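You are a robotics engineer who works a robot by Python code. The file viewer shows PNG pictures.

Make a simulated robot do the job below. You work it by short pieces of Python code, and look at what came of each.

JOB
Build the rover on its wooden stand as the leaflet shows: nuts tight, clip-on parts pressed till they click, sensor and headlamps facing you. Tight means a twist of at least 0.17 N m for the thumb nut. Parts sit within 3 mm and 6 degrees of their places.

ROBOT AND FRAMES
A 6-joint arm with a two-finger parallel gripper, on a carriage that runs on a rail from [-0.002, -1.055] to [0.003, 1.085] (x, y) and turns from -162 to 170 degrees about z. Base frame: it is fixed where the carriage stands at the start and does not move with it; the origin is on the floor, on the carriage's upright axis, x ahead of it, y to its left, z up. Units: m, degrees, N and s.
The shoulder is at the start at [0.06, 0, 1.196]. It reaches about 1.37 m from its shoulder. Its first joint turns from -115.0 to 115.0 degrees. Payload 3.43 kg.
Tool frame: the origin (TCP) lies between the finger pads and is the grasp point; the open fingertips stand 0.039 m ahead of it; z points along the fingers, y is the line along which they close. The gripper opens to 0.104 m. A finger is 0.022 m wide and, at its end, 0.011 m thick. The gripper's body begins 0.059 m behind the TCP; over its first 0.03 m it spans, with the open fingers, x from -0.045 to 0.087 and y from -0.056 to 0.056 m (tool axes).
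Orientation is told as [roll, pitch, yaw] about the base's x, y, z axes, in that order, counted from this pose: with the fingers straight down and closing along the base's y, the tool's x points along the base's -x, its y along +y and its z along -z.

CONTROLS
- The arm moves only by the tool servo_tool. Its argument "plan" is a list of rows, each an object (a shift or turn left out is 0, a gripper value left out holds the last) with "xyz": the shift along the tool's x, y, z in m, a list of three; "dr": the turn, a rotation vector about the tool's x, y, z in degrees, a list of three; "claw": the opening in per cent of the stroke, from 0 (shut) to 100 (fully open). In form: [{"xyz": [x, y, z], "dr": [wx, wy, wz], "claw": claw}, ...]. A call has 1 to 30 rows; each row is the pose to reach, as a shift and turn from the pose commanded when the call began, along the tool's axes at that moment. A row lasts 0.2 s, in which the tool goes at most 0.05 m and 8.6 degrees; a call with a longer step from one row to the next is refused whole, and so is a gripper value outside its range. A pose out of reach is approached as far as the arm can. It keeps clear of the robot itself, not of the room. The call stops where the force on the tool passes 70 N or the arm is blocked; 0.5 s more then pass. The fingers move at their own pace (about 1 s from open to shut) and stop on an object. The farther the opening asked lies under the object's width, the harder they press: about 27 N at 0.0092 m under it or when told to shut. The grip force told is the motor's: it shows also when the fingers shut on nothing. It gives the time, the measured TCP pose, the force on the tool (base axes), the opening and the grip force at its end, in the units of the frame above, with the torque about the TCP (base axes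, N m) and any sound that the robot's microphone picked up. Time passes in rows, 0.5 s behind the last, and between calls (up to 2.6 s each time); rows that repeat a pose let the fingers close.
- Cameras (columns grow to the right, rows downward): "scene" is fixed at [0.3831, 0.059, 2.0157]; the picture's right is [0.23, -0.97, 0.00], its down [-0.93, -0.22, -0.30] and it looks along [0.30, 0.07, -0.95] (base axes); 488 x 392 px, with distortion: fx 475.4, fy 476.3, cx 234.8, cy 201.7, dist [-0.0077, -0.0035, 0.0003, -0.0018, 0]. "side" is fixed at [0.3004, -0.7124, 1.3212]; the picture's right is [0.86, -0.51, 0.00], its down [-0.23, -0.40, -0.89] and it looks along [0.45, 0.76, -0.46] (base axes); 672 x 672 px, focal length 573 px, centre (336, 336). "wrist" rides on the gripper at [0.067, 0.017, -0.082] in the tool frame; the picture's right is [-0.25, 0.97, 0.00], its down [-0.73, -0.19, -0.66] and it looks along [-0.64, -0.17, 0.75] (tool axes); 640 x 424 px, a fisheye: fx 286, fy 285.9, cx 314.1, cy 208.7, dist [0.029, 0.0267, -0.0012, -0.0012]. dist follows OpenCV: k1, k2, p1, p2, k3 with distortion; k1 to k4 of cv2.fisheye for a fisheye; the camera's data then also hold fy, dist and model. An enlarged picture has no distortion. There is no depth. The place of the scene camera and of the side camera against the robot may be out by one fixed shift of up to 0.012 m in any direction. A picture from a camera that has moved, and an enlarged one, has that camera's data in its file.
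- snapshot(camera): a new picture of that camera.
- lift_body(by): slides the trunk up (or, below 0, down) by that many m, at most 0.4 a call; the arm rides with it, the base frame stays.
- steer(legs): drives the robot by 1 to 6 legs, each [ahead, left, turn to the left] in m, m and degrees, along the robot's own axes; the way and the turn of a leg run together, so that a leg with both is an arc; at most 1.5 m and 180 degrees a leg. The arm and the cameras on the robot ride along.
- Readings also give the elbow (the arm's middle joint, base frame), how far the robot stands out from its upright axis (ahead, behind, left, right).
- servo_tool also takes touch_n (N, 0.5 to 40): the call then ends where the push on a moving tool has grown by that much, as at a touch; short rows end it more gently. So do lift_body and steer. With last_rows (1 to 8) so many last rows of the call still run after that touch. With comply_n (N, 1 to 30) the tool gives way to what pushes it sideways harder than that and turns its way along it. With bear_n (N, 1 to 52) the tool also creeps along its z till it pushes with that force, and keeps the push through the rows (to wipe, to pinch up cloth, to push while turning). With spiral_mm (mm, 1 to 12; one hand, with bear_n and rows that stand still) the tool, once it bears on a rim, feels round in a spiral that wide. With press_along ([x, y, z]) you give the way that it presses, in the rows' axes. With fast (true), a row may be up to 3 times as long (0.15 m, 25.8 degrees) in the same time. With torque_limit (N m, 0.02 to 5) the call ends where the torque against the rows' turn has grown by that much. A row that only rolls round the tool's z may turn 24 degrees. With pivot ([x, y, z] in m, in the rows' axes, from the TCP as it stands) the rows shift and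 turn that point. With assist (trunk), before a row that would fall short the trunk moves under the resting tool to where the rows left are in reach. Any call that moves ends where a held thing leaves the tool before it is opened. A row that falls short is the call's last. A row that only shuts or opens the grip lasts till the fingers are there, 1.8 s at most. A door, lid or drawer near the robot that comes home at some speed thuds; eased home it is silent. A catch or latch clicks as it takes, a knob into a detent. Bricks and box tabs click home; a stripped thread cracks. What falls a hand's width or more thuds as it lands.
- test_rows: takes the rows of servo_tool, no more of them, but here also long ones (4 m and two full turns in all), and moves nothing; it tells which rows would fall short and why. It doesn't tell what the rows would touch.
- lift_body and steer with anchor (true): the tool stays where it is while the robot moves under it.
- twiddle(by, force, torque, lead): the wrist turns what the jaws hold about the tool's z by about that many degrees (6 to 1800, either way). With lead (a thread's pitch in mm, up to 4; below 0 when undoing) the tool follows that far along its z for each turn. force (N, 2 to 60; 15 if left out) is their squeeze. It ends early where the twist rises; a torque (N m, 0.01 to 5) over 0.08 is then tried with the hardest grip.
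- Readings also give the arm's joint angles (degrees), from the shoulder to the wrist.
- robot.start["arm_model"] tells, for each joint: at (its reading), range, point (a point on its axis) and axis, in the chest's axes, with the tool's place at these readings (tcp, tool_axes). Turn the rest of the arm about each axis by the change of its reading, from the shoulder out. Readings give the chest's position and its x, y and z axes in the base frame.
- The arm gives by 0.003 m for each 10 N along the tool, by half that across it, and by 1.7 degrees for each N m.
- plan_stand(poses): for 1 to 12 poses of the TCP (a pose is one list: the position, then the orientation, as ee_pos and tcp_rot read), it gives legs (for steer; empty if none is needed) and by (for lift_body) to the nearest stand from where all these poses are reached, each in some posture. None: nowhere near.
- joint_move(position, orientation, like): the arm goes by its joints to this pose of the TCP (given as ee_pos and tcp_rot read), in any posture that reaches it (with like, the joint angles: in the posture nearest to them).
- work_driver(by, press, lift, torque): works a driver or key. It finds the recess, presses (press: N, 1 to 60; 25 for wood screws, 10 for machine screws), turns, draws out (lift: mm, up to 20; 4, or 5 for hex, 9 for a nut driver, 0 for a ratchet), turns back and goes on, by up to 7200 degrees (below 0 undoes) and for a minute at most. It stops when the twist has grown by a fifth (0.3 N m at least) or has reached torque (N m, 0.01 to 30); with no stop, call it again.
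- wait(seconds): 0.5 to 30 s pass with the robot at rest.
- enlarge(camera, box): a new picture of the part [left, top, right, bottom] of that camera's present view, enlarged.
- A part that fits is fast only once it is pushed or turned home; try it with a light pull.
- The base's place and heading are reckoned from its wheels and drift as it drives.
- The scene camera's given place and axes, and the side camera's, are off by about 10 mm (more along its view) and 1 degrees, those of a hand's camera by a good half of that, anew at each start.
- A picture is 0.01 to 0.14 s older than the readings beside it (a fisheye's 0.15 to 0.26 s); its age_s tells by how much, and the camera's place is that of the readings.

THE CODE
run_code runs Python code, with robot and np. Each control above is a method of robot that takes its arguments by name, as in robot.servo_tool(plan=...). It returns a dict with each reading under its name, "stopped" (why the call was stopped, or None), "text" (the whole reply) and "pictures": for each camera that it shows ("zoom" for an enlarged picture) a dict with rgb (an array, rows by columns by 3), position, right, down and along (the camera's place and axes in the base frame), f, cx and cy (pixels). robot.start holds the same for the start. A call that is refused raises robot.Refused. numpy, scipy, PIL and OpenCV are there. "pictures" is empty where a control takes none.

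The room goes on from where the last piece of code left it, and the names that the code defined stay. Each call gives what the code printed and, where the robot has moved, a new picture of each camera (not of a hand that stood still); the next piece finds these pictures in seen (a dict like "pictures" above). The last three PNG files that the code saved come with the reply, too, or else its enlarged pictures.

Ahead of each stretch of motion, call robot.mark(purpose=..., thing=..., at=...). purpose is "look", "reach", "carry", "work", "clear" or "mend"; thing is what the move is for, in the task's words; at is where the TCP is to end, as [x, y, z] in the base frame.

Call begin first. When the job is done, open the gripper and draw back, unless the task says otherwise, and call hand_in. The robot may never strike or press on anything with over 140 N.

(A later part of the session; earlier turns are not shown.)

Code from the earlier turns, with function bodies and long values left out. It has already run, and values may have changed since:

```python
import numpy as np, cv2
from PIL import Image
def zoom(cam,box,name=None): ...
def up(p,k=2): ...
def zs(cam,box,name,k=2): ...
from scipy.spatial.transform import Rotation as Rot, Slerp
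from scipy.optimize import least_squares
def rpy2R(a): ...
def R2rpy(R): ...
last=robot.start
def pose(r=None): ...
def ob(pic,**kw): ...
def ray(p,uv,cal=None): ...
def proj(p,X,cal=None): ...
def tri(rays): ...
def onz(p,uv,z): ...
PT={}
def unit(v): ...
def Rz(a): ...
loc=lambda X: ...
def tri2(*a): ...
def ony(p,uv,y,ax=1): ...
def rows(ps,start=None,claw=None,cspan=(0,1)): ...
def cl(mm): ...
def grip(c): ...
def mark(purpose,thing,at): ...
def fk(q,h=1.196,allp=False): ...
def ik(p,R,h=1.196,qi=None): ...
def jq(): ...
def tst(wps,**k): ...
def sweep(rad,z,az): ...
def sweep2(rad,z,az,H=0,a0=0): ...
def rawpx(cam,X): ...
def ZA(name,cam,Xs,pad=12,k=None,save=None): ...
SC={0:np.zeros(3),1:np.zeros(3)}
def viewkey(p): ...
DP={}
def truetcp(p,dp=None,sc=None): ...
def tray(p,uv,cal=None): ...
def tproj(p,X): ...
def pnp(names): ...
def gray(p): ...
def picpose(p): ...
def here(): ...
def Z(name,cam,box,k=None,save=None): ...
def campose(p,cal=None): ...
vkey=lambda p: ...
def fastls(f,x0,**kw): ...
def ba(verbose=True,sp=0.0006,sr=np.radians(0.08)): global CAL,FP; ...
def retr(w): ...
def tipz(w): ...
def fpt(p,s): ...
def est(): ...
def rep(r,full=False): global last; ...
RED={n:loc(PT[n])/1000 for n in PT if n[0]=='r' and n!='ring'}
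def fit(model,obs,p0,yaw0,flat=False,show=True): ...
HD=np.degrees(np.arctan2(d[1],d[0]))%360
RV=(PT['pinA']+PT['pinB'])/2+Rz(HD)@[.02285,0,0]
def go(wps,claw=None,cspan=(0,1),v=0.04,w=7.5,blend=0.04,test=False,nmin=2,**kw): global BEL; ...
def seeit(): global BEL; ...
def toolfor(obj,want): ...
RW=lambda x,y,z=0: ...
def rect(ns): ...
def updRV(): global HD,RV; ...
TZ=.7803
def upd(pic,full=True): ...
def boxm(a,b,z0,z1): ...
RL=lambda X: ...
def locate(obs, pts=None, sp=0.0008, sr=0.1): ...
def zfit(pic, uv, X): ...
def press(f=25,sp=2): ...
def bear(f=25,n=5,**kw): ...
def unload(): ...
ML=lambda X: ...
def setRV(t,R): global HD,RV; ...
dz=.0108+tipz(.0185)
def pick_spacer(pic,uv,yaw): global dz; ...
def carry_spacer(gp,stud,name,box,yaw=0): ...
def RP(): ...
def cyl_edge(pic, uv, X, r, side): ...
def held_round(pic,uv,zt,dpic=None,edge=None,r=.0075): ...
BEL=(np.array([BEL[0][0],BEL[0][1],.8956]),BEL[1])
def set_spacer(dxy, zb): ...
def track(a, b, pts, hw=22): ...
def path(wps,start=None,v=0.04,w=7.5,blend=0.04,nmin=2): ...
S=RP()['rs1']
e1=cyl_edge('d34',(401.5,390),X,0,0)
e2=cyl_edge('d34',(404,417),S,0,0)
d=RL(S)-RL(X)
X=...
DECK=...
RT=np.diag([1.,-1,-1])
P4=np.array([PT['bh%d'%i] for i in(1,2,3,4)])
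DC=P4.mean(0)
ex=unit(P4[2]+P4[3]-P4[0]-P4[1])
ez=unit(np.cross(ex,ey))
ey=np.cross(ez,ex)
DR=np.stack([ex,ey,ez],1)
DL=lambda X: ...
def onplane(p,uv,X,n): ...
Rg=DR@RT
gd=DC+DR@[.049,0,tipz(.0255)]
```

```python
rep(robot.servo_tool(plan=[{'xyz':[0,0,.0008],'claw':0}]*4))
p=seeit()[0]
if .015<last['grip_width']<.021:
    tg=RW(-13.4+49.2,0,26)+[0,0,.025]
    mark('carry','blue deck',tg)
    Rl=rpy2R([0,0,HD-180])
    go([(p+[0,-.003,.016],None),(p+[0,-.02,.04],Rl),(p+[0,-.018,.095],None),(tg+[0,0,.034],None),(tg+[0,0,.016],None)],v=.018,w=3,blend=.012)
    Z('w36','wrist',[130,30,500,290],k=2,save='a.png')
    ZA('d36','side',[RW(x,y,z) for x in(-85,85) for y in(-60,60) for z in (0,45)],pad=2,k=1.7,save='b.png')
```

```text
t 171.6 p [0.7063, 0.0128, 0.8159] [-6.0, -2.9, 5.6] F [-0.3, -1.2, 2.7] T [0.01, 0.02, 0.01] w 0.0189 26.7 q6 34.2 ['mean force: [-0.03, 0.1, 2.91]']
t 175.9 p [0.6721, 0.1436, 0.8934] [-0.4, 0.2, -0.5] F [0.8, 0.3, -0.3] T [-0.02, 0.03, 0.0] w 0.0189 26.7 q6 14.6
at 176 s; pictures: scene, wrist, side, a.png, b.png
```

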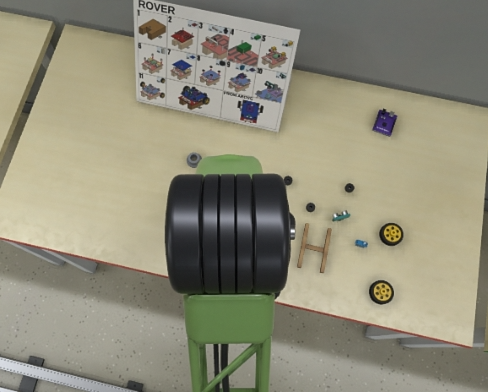

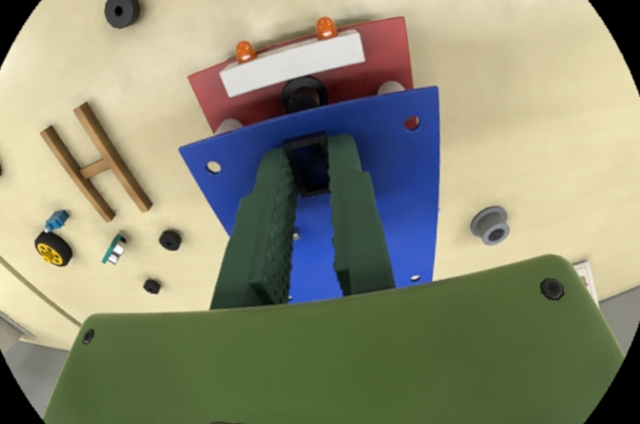

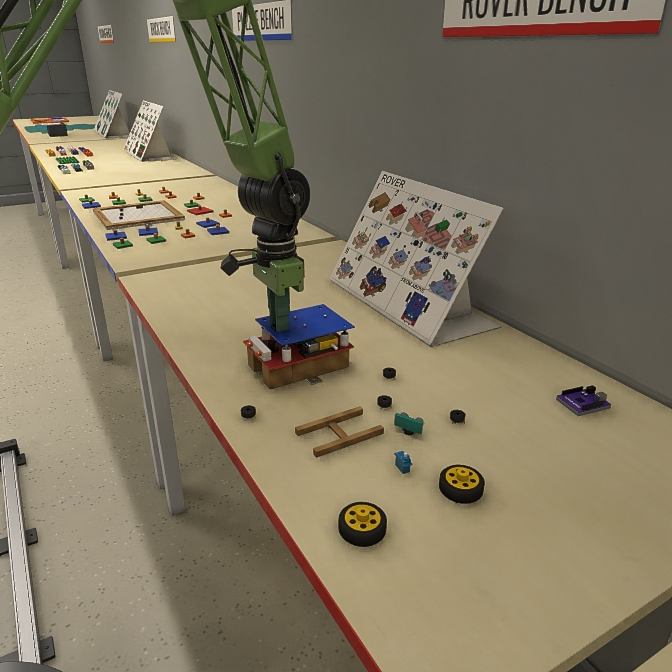

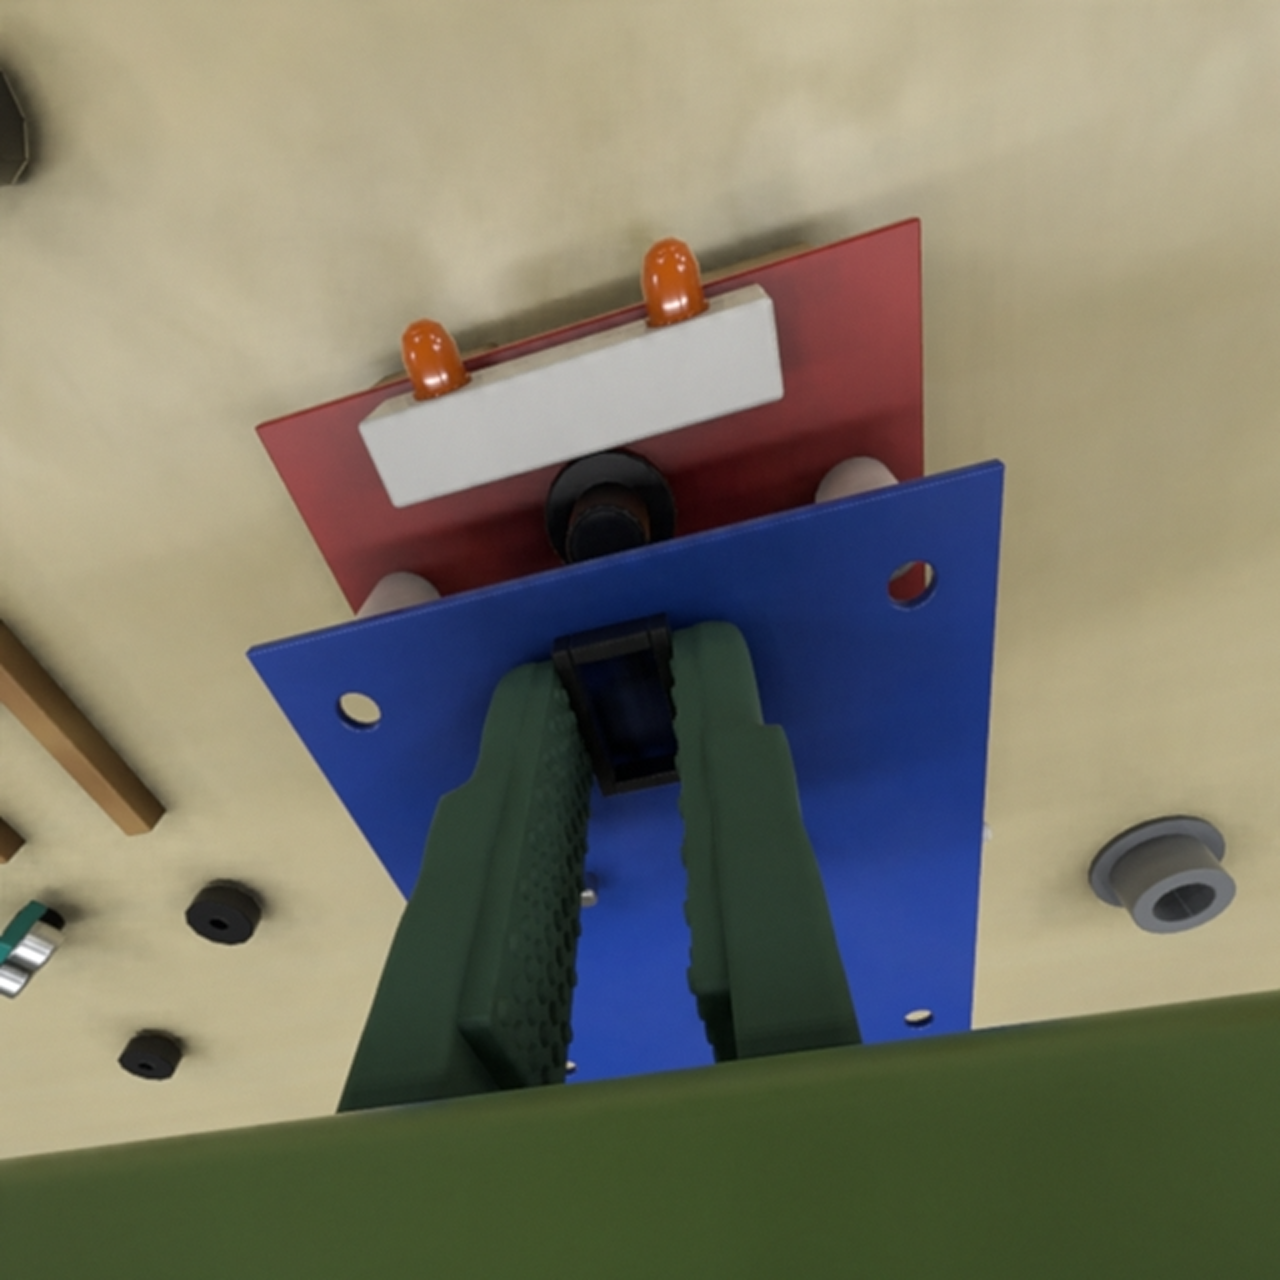

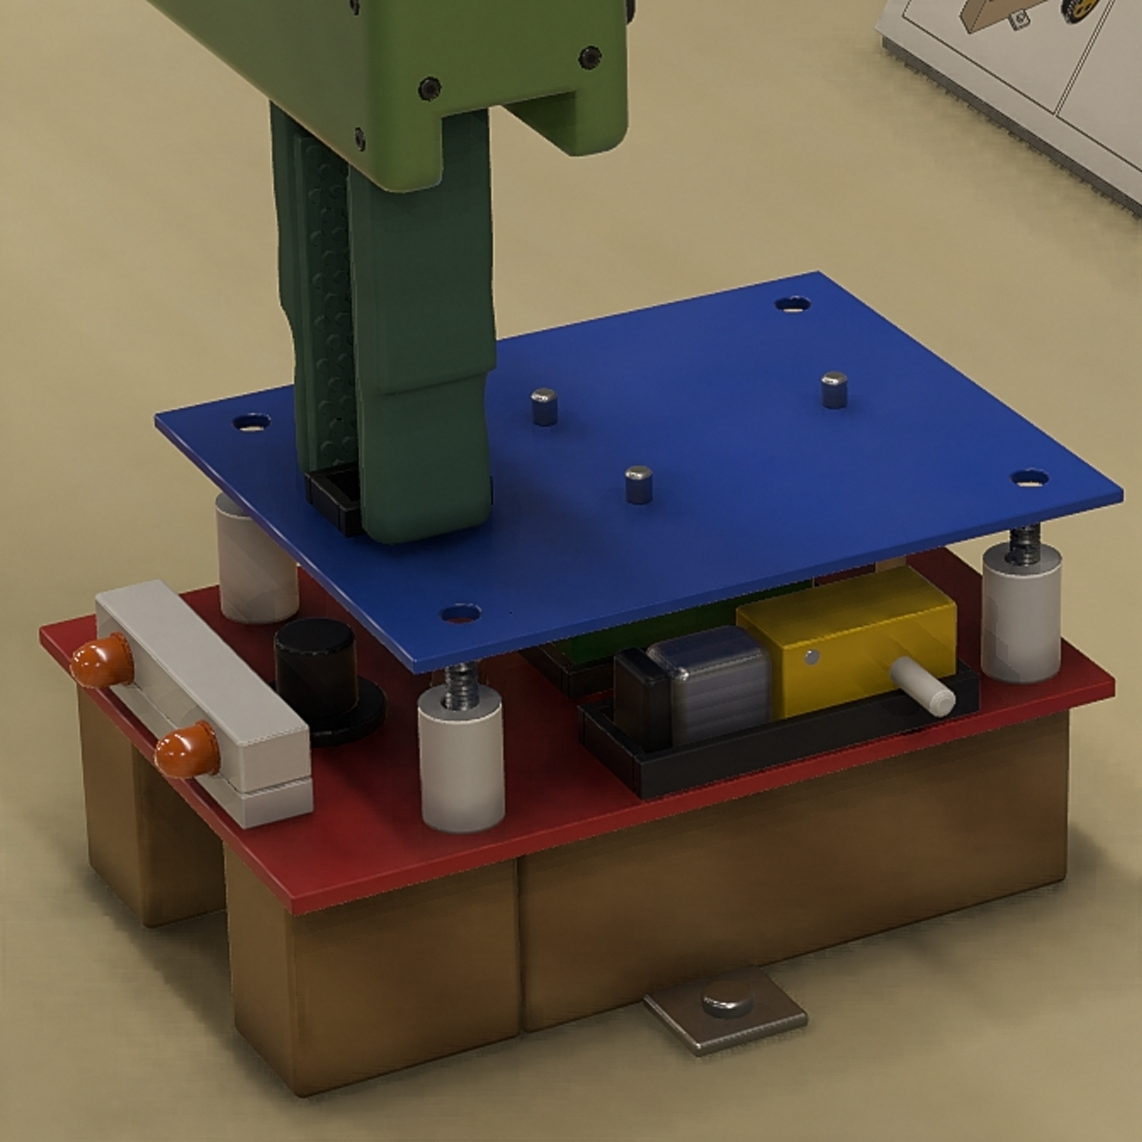

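```python
locate({'w36':dict(rc1=(256,430),rc2=(921,221),nut1=(146,1067),ring=(1184,901),nut2=(218,923))},RP())
t,R=fit(RED,{'w36':dict(rc1=(256,430),rc2=(921,221)),'d36':dict(rc1=(294,899),rc2=(38,627),rc4=(1115,680))},RV,HD,flat=True);print(RL(t))
ow={'w36':dict(bc3=(246,656),bc4=(1005,466),bh3=(359,711),bh4=(913,584),bh1=(919,1018))}
od={'d36':dict(bc3=(415,660),bc4=(154,415),bc1=(818,271),bc2=(1124,491),bh3=(461,613),bh4=(252,423),bh1=(793,304),bh2=(1029,478),bp1=(834,376),bp2=(543,392),bp3=(639,469))}
for o in (ow,{**ow,**od}):
    td,Rd=fit(DECK,o,RW(-13,0,42),HD);print([(RL(td+Rd@DECK[a])-RED[b]*1000).round(1).tolist() for a,b in (('bh3','rs1'),('bh4','rs2'),('bh1','rs3'),('bh2','rs4'))])
for a,b,uv in(('bh3','rs1',(461.5,680)),('bh2','rs4',(1025,545))):
    print(cyl_edge('d36',od['d36'][a],RP()[b],0,0)[0],cyl_edge('d36',uv,RP()[b],0,0)[0])
print(RL(zfit('d36',(461,702),RP()['rs1'])[0]))
```

```text
dp [-0.46  0.24  0.38  0.03 -0.   -0.1 ] []
fit [  0.7085   0.1439   0.8284 179.5971] rms 0.6 []
[-0.06 -0.05 -0.32]
fit [  0.7223   0.1437   0.8694 178.9668   0.9174  -0.1618] rms 0.5 []
[[-0.0, -0.5, 9.4], [-0.9, -0.5, 7.9], [-0.9, 0.6, 7.5], [-0.0, 0.6, 9.1]]
fit [  0.7226   0.1435   0.8685 179.114    0.5978  -0.1784] rms 1.5 []
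[[-0.5, -0.2, 8.2], [-1.1, -0.2, 7.3], [-1.1, 0.6, 6.9], [-0.5, 0.6, 7.9]]
0.5952748514885471 0.2534689207865058
0.8020513305175452 0.2410737818785112
[45.19 47.1  22.64]
at 176 s; pictures: none, as the robot has not moved
```

```python
td=np.array([.72245,.1436,.8689]);Rd=Rot.from_euler('xyz',[.7,-.17,179.05],degrees=True).as_matrix()
pp,RR=toolfor((td,Rd),(RW(-13.4,0,25.8),Rz(HD+.03)));print(pp,R2rpy(RR))
mark('carry','blue deck',pp)
go([(pp+[0,0,.0115],RR),(pp+[0,0,-.003],None)],v=.003,w=1,blend=0,touch_n=8)
print((est()[0]-pp)*1000)
ZA('d37','side',[RW(x,y,z) for x in(-85,85) for y in(-60,60) for z in (0,45)],pad=2,k=1.5,save='b.png')
```

```text
[0.6716 0.144  0.8801] [ 0.3188 -0.0431 -0.1242]
t 178.2 p [0.6717, 0.142, 0.8799] [0.2, -0.1, 0.0] F [0.3, -0.9, 0.7] T [-0.01, 0.06, -0.01] w 0.0189 26.8 q6 12.2 ["stopped in row 8: the force on the tool changed by as much as was asked; the commanded pose now lies on the row's line, as far along as the tool got"]
[ 0.2441 -0.4035  0.1916]
at 178 s; pictures: scene, wrist, side, b.png
```

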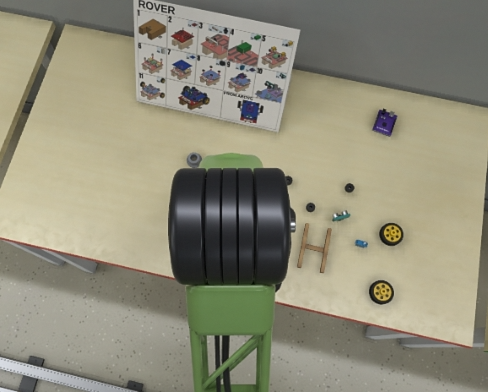

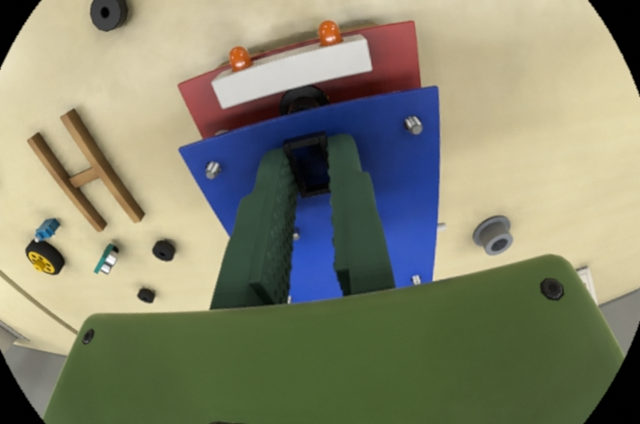

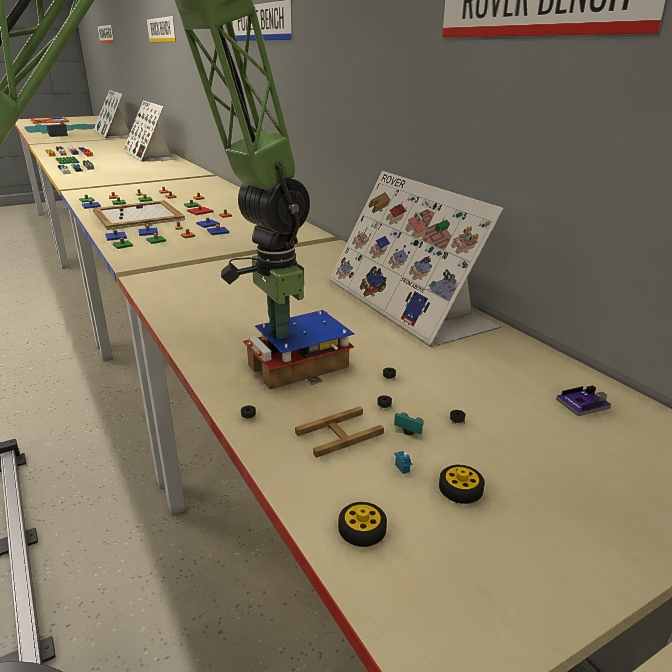

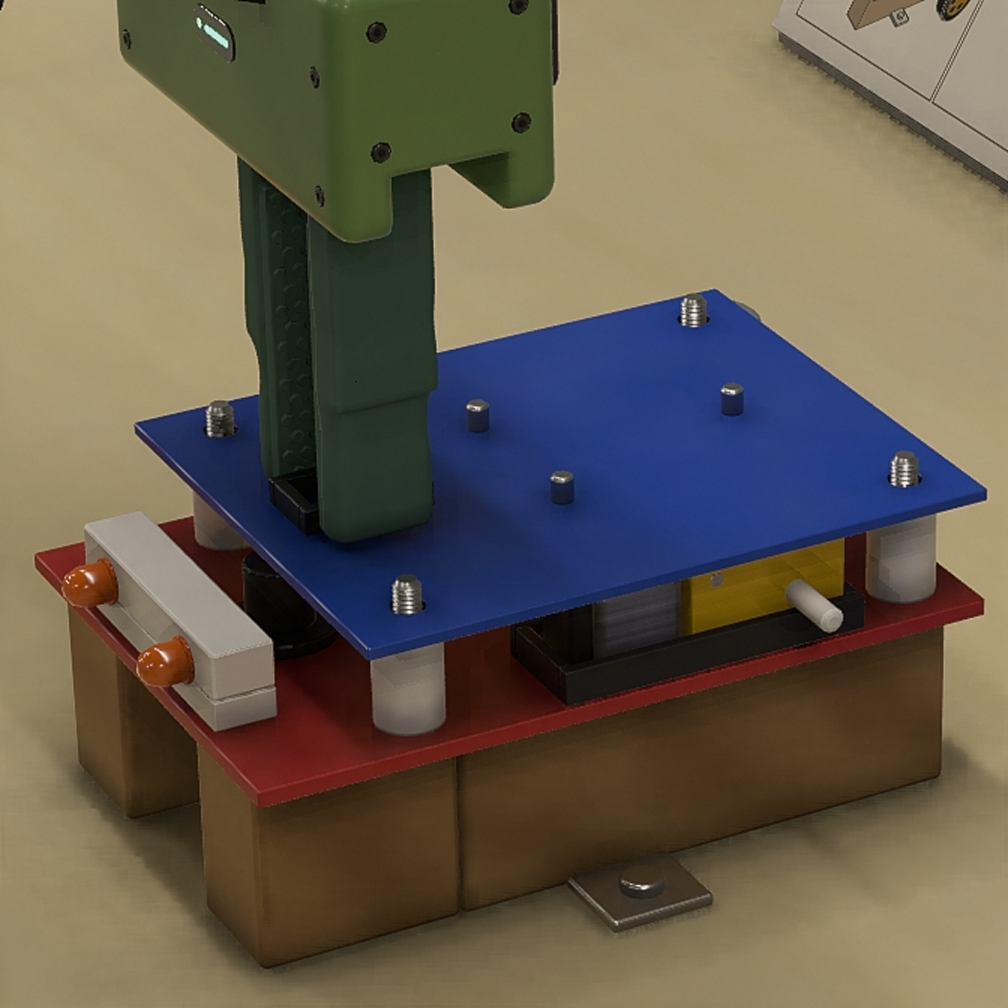

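```python
mark('clear','blue deck',BEL[0]+[0,0,.05])
grip(cl(23));seeit()
n4=PT['nut4'];print(n4,PT['nut1'],PT['nut2'],PT['nut3'])
mark('reach','thumb nut',[n4[0],n4[1],TZ+.03])
go([(BEL[0]+[0,0,.03],None),([n4[0]+.005,n4[1]+.01,.9],[0,0,0]),([n4[0],n4[1],TZ+.062],None)],claw=cl(38),cspan=(.3,1),blend=.015)
Z('w38','wrist',[245,70,385,210],k=1.2,save='a.png')
p=Z('d38','side',[230,310,342,422],k=1.7,save='b.png')
ZA('s38','scene',[RW(x,y,z) for x in(-85,85) for y in(-70,70) for z in (0,32)],pad=2,k=2.5)
p=ZA('d38b','side',[RP()['rs1']],pad=12,k=1);q=ZA('d38c','side',[n4-[0,0,.006]],pad=14,k=1)
Image.fromarray(np.hstack([p['rgb'],np.clip(q['rgb'].astype(float)*2,0,255).astype(np.uint8)])).save('c.png');print(p['f'],q['f'])
```

```text
t 178.7 p [0.6718, 0.142, 0.8799] [0.2, -0.1, 0.0] F [0.3, 0.5, -0.4] T [0.0, -0.04, 0.0] w 0.0228 0.1 q6 12.2 ['mean force: [0.2, -0.18, 0.07]']
[0.5627 0.0381 0.7929] [ 0.8508 -0.1407  0.7931] [ 0.7726 -0.0472  0.7932] [0.8335 0.0286 0.7932]
t 181.1 p [0.5629, 0.0372, 0.8403] [-0.1, -0.1, 0.0] F [0.8, 0.8, 0.6] T [0.02, 0.0, 0.02] w 0.038 0.0 q6 -2.5 
9173.1 9173.1
at 181 s; pictures: scene, wrist, side, a.png, b.png, c.png
```

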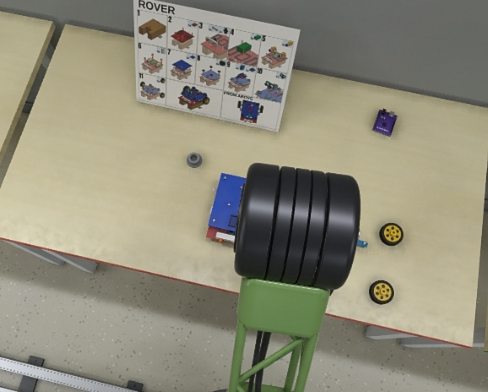

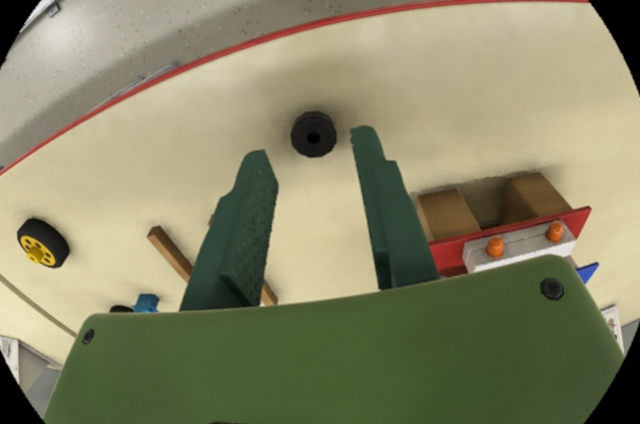

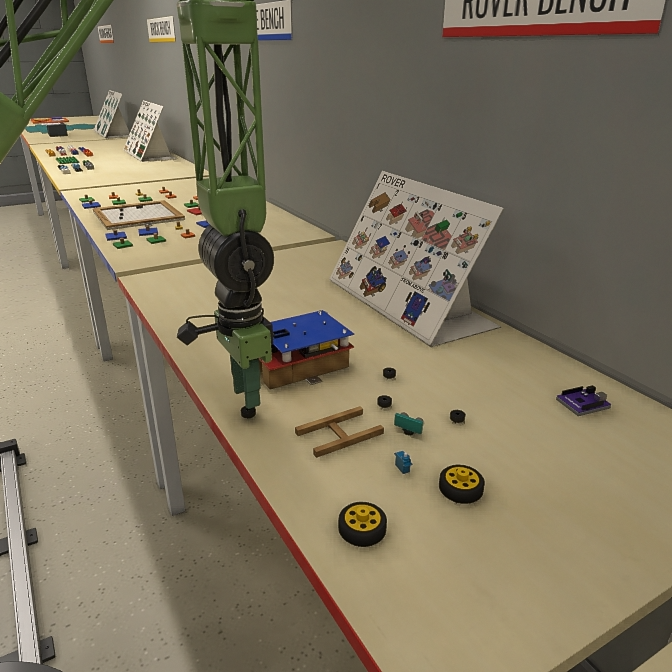

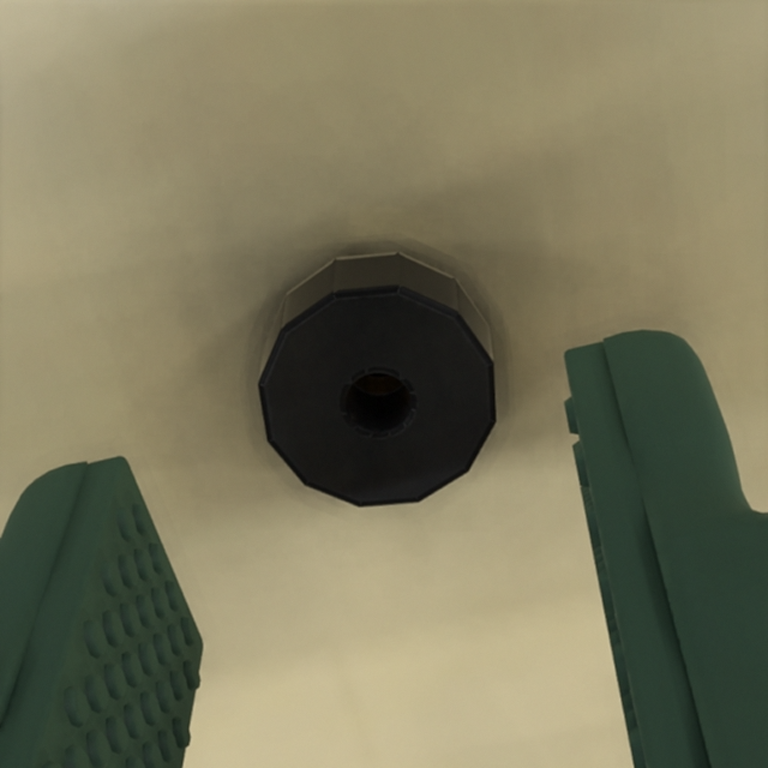

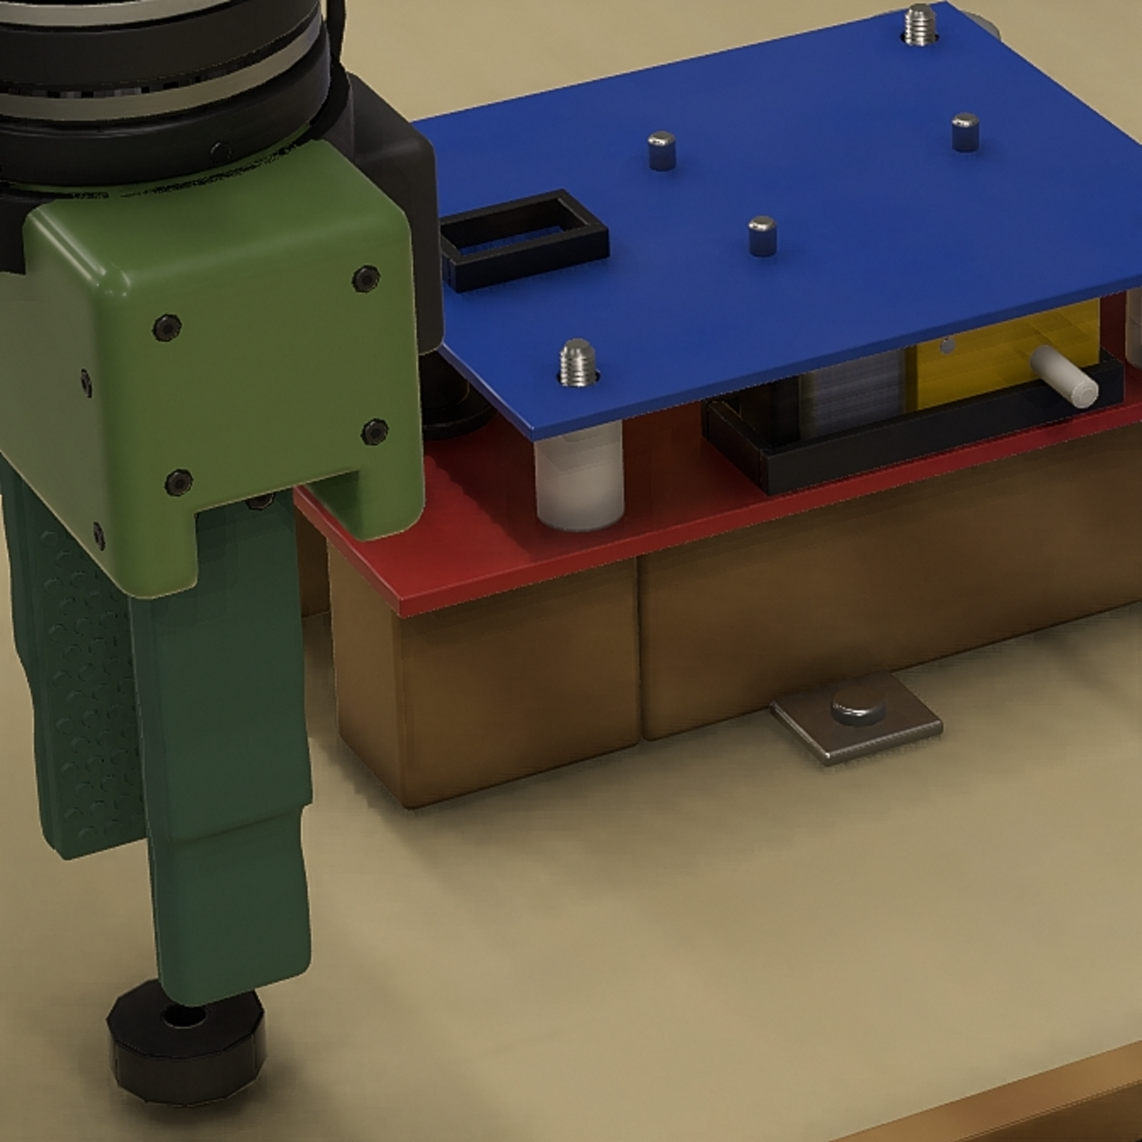

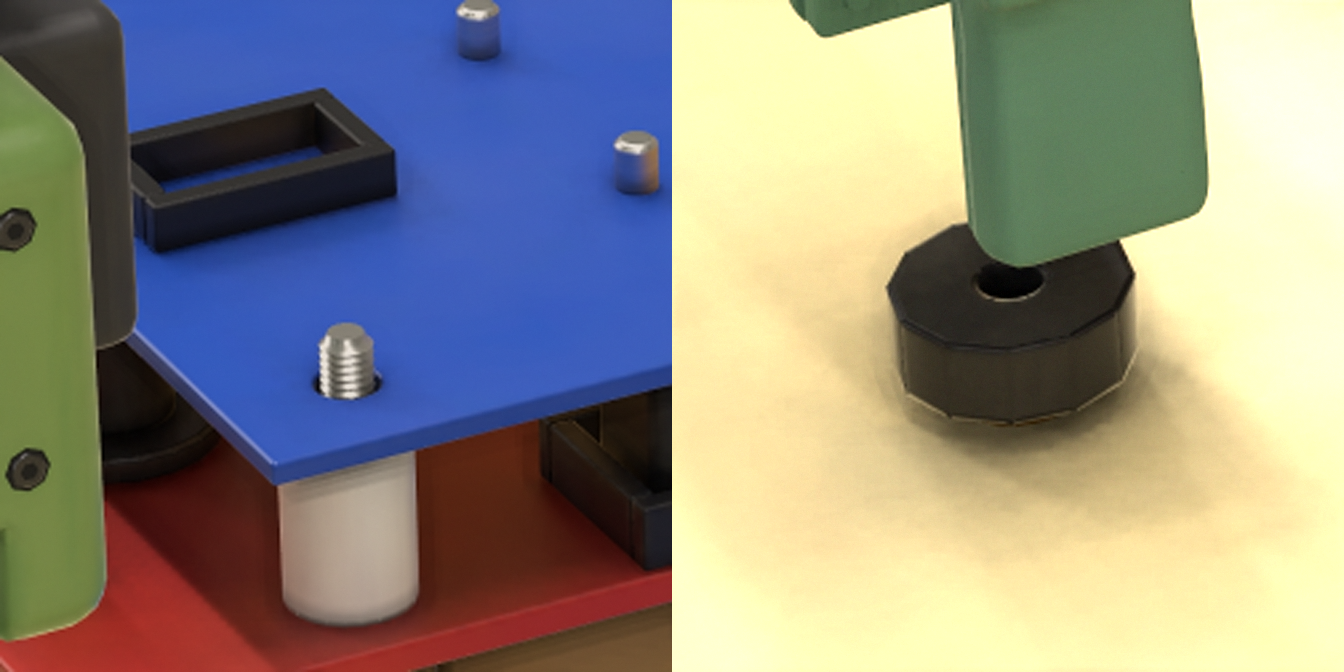

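```python
NH=.0129
def nutfit(pic,vs):
    P=np.array([onz(pic,uv,TZ+NH) for uv in vs])[:,:2]
    def f(x):
        q=P-x[:2];a=np.arctan2(q[:,1],q[:,0]);k=np.round((a-x[3])/np.radians(30));b=x[3]+k*np.radians(30)
        return (q-x[2]*np.stack([np.cos(b),np.sin(b)],1)).ravel()
    c0=P.mean(0) if len(P)>8 else np.linalg.lstsq(np.c_[2*P,np.ones(len(P))],(P**2).sum(1),rcond=None)[0][:2]
    s=least_squares(f,np.r_[c0,.0128,np.arctan2(*(P[0]-c0)[::-1])],x_scale=1e-3)
    yaw=(np.degrees(s.x[3])+15+15)%30-15
    print('nut',s.x[:2],'R',round(s.x[2]*1000,2),'flats yaw',round(yaw,1),'res',np.abs(s.fun).max().round(5));return s.x[:2],yaw
seeit()
xy,yw=nutfit('w38',[(260,385),(283,327),(334,294),(398,287),(457,311),(492,362),(495,419),(468,472),(420,501),(359,505),(304,484),(268,441)])
def pick_nut(xy,yw):
    global dz
    dz=.0045+tipz(.025);gp=np.array([xy[0],xy[1],TZ+dz])
    mark('reach','thumb nut',gp)
    go([(gp+[0,0,.016],[0,0,yw]),(gp,None)],v=.012,blend=.005)
    grip(cl(10));return gp
def carry_nut(gp,stud,name,box,yaw=0):
    tg=RV+Rz(HD)@RED[stud]+[0,0,dz]
    mark('carry','thumb nut',tg)
    go([(np.array([gp[0],gp[1],.91]),None),(tg+[0.0,.0,.024],[0,0,yaw]),(tg+[0,0,.006],None)],blend=.018)
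    Z('w'+name,'wrist',box,k=2,save='a.png')
    ZA('d'+name,'side',[tg+[0,0,-.03],tg+[0,0,.01]],pad=35,k=1.2,save='b.png')
gp=pick_nut(xy,yw)
if .021<last['grip_width']<.028: carry_nut(gp,'rs1','39',[230,40,490,290])
```

```text
nut [0.5641 0.0387] R 12.34 flats yaw -8.8 res 0.00022
t 182.4 p [0.564, 0.0363, 0.81] [0.2, 0.0, -8.8] F [0.1, 0.3, 0.4] T [0.01, 0.0, 0.02] w 0.038 0.0 q6 16.1 
t 183.2 p [0.5642, 0.0363, 0.8099] [0.2, 0.0, -8.8] F [0.0, -0.1, -0.2] T [-0.02, 0.01, -0.01] w 0.0238 26.2 q6 16.1 ['mean force: [-0.04, 0.03, 0.29]']
t 185.4 p [0.6628, 0.0969, 0.8969] [-0.1, 0.1, -0.3] F [0.4, -0.2, 0.3] T [-0.05, 0.0, 0.01] w 0.0238 26.9 q6 9.8
at 185 s; pictures: scene, wrist, side, a.png, b.png
```

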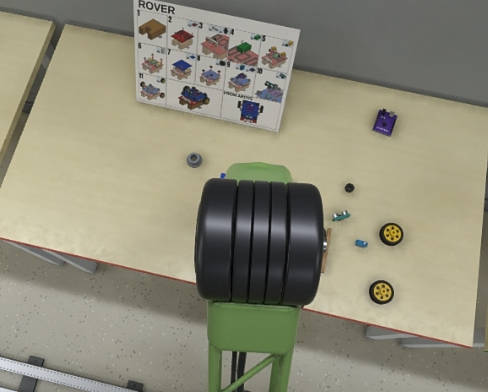

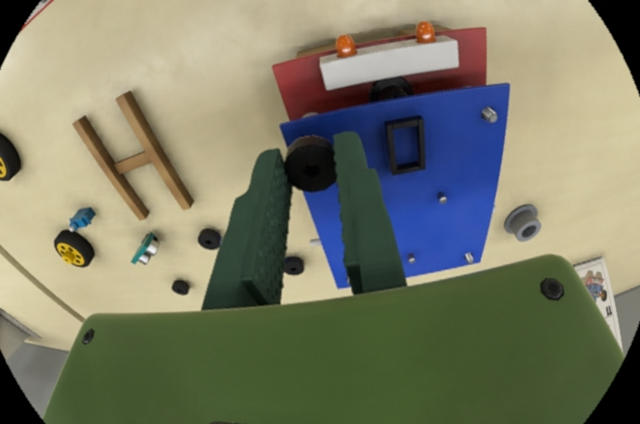

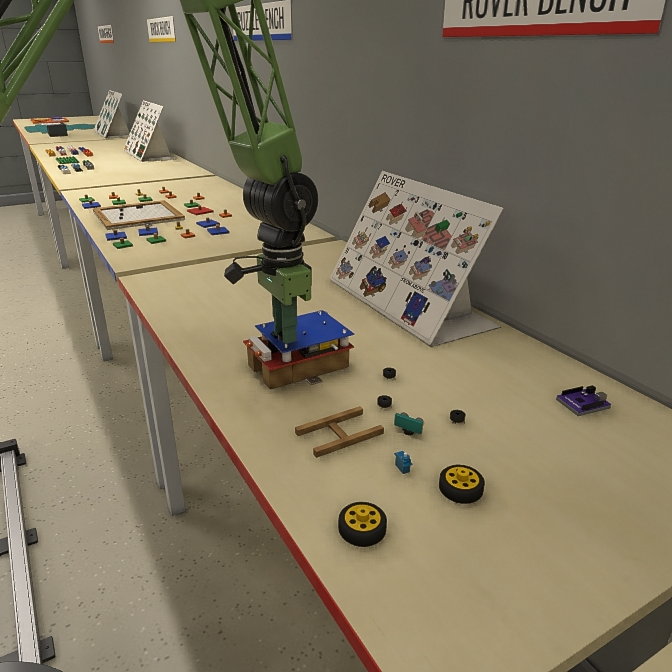

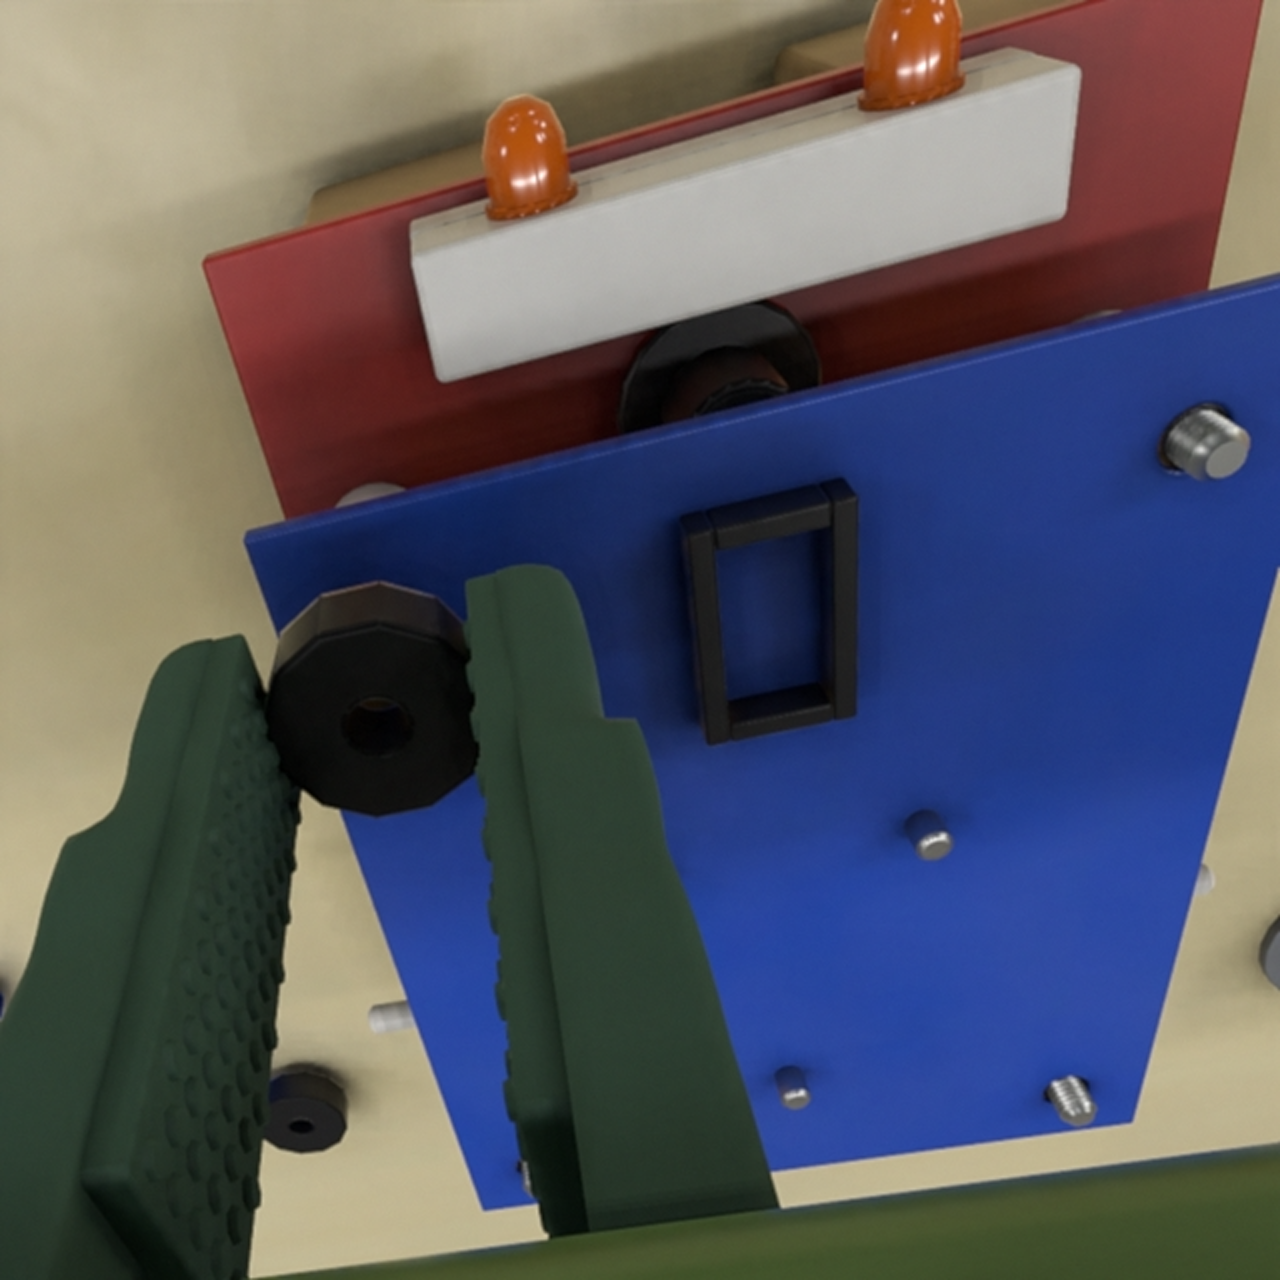

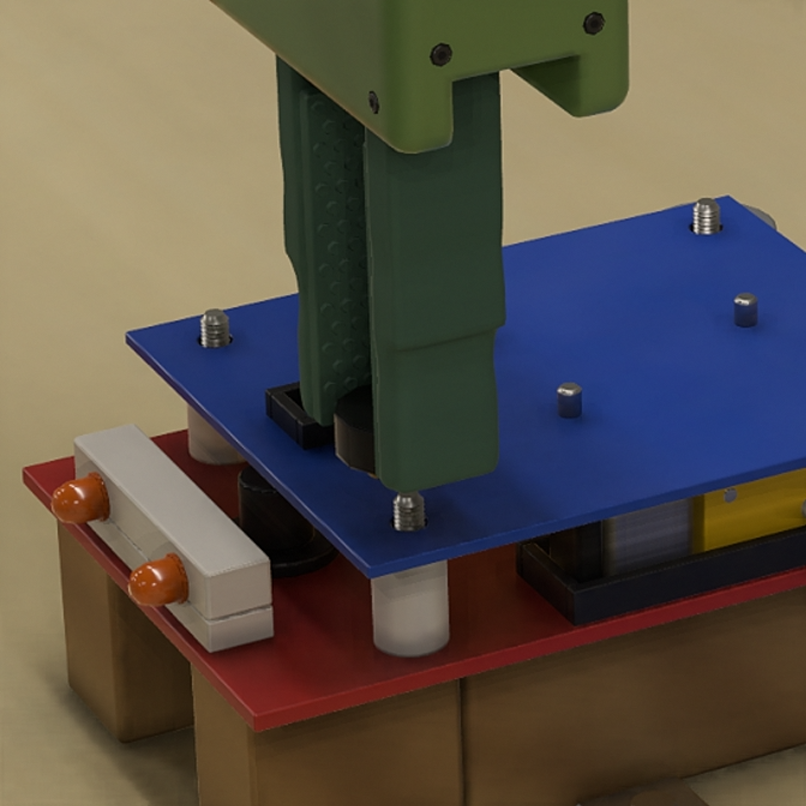

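```python
def nut_in_tool(pic,vs,z0):
    def f(x):
        P=np.array([ony(pic,uv,x[2],2) for uv in vs])[:,:2];q=P-x[:2];a=np.arctan2(q[:,1],q[:,0]);k=np.round((a-x[3])/np.radians(30));b=x[3]+k*np.radians(30)
        return np.r_[(q-.01234*np.stack([np.cos(b),np.sin(b)],1)).ravel()/.00015,(x[2]-z0)/.0006,x[1]/.0002]
    s=least_squares(f,[0,0,z0,np.radians(15)],x_scale=1e-3);print('nut in tool',(s.x[:3]*1000).round(2),np.degrees(s.x[3]).round(1),np.abs(s.fun).max().round(1));return s.x[:3]
locate({'w39':dict(rc1=(203,265),rs2=(1226,459),rs3=(1080,1118),nut3=(301,1127))},RP())
td,Rd=fit(DECK,{'w39':dict(bc3=(244,541),bc2=(484,1211),bc1=(1132,1121),bp2=(936,846),bp1=(796,1100)),'d39':dict(bc3=(369,568),bc4=(124,334),bc1=(729,196),bp2=(569,386),bp1=(746,297))},RW(-13,0,26),HD,flat=True);print(RL(td))
fit(RED,{'d39':dict(rc1=(253,718),rc2=(22,468),rs1=(408,495),rs2=(214,313),rs3=(707,202)),'w39':dict(rc1=(203,265),rs2=(1226,459),rs3=(1080,1118))},RV,HD,flat=True)
T=nut_in_tool('w39',[(378,624),(378,815),(320,636),(282,668),(268,716),(282,770),(325,803),(433,801),(439,634)],.0099+.0197-NH)
X=BEL[0]+BEL[1]@T;S=RP()['rs1'];print(RL(X),RL(S)-RL(X))
print(cyl_edge('d39',(334,430),X,.0121,-1),cyl_edge('d39',(408,500),S,0,0))
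```

```text
dp [-2.19 -0.19  0.31  0.12  0.07  0.03] []
fit [  0.7216   0.1436   0.8544 179.7258] rms 25.3 [('d39', 'bp2', [-88.0, -71.0])]
[-13.2    0.18  25.67]
fit [  0.7086   0.144    0.8283 179.514 ] rms 0.9 []
nut in tool [-0.04  0.21 17.75] 15.5 3.7
[46.61 46.63 50.91] [ -1.41   0.47 -18.71]
(np.float64(-0.03815351257172202), array([ 0.913 , -0.4079,  0.    ])) (np.float64(0.15228975044962098), array([ 0.9066, -0.4221,  0.    ]))
at 185 s; pictures: none, as the robot has not moved
```

```python
def set_nut(d,ztop):
    global pp
    pp=BEL[0]+Rz(HD)@np.array([d[0],d[1],-(ztop-NH*1000-25.8)])/1000   # TCP with the nut down on the deck
    mark('carry','thumb nut',pp+[0,0,.005])
    go([(pp+[0,0,.0085],None),(pp+[0,0,-.001],None)],v=.003,blend=0,touch_n=5)
    e=(est()[0]-pp)*1000;print('over the seat',e);return e
set_nut((-1.4,.45),50.9)
tg=RP()['rs1']+[0,0,dz]
ZA('d40','side',[tg+[0,0,-.03],tg+[0,0,.01]],pad=35,k=1.2,save='b.png')
Z('w40','wrist',[230,40,490,290],k=2)
o=track('w39','w40',dict(rc1=(203,265),bc3=(244,541),bp1=(796,1100),bp2=(936,846),rs3=(1080,1118),nut3=(301,1127)),14);print(o)
DPT={n:td+Rd@v for n,v in DECK.items()}
locate({'w40':o},{**RP(),**DPT});X=BEL[0]+BEL[1]@T;print(RL(X),RL(S)-RL(X))
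```

```text
t 187.1 p [0.6631, 0.0964, 0.8899] [-0.1, 0.0, -0.3] F [0.0, -0.6, 0.1] T [0.05, -0.03, -0.03] w 0.0238 27.2 q6 9.5 ["stopped in row 6: the force on the tool changed by as much as was asked; the commanded pose now lies on the row's line, as far along as the tool got"]
over the seat [0.7343 0.1653 4.5688]
{'rc1': (190, 268), 'bc3': (234, 560), 'bp1': (813, 1134), 'bp2': (964, 875), 'rs3': (1108, 1150), 'nut3': (299, 1149)}
dp [-0.57 -0.11 -1.05  0.16  0.07 -0.05] []
[45.01 47.02 42.23] [  0.19   0.08 -10.03]
at 187 s; pictures: scene, wrist, side, b.png
```

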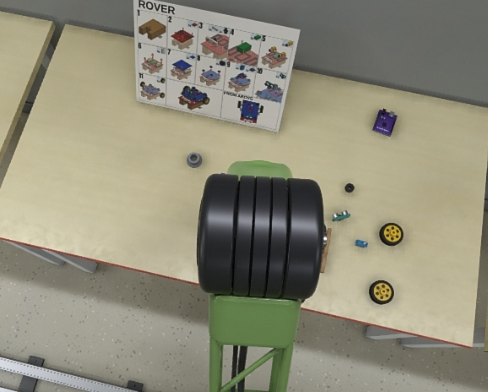

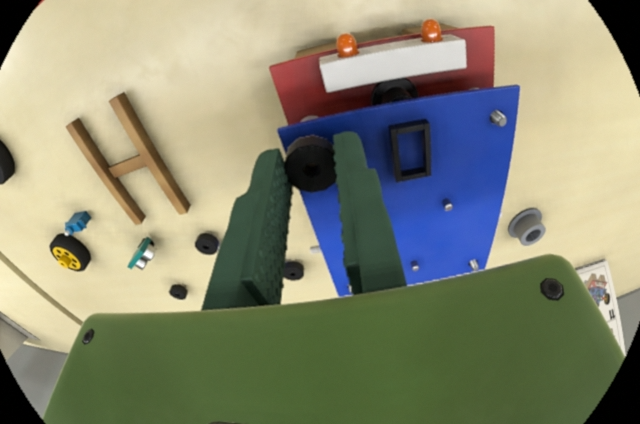

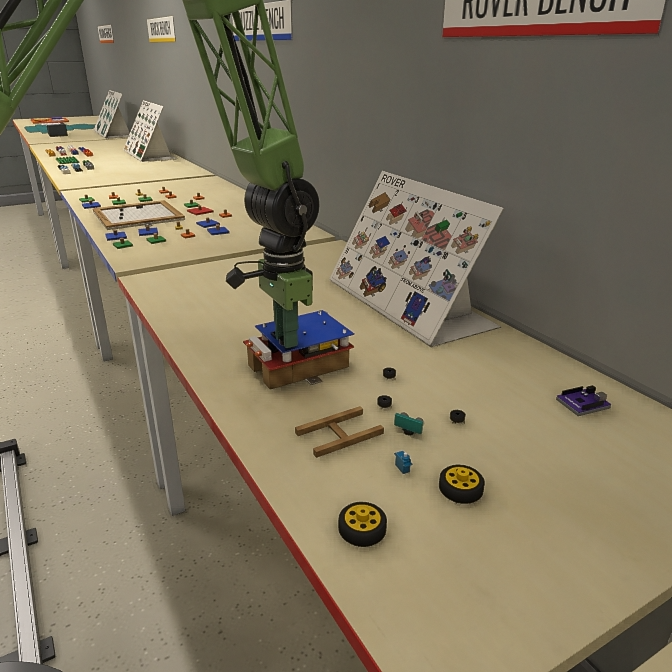

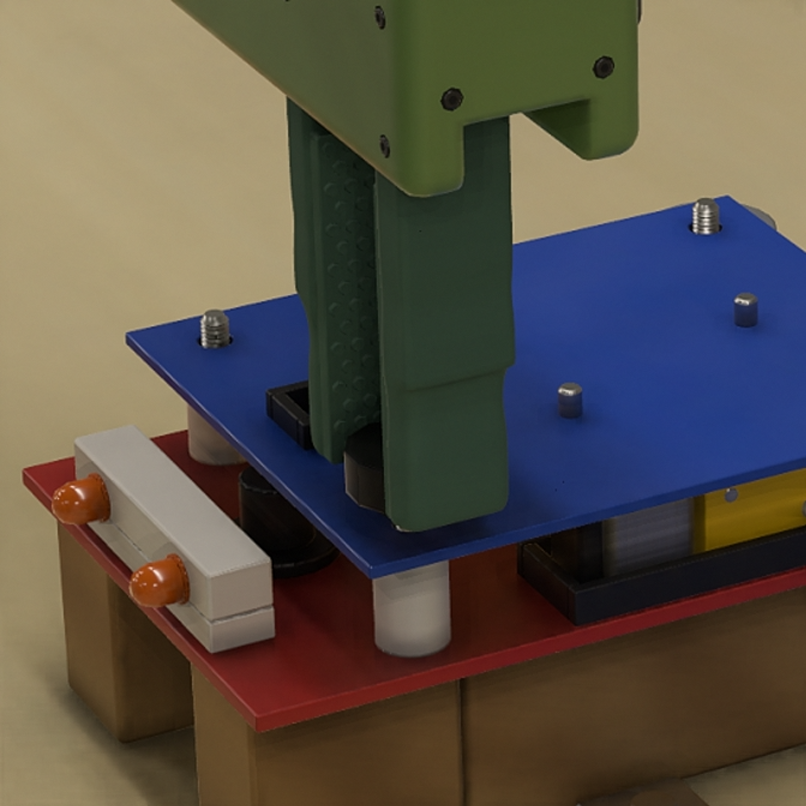

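```python
mark('work','thumb nut',pp)
r=rep(robot.twiddle(by=1800,torque=0.24,lead=1.0),True);seeit();print((BEL[0]-pp)*1000)
ZA('d41','side',[tg+[0,0,-.03],tg+[0,0,.01]],pad=35,k=1.2,save='b.png')
```

```text
time_s: 251.0
ee_pos: [0.6626, 0.0958, 0.8836]
tcp_rot: [0.4, -0.9, -141.0]
contact_force: [0.2, 0.3, -0.1]
mean force: [0.09, -0.16, -0.12]
torque: [-0.03, 0.01, 0.0]
grip_width: 0.0362
grasp_force: 0.1
joint angles: [-9.6, 35.8, 0.0, 128.3, -2.3, 16.5, 152.5]
elbow: [0.4938, 0.073, 1.5256]
trunk travel left (down, up): [-0.611, 0.379]
robot x, y, heading: [-0.001, 0.004, -0.2]
stands out: [0.753, 0.254, 1.315, 1.285]
chest position: [-0.0003, 0.0001, 0.9954]
chest axes: [[1.0, -0.0036, 0.0], [0.0036, 1.0, 0.0], [0.0, 0.0, 1.0]]
fingers rolled: 1220.0
strokes: 8
[ 0.1986  0.29   -1.5098]
at 251 s; pictures: scene, wrist, side, b.png
```

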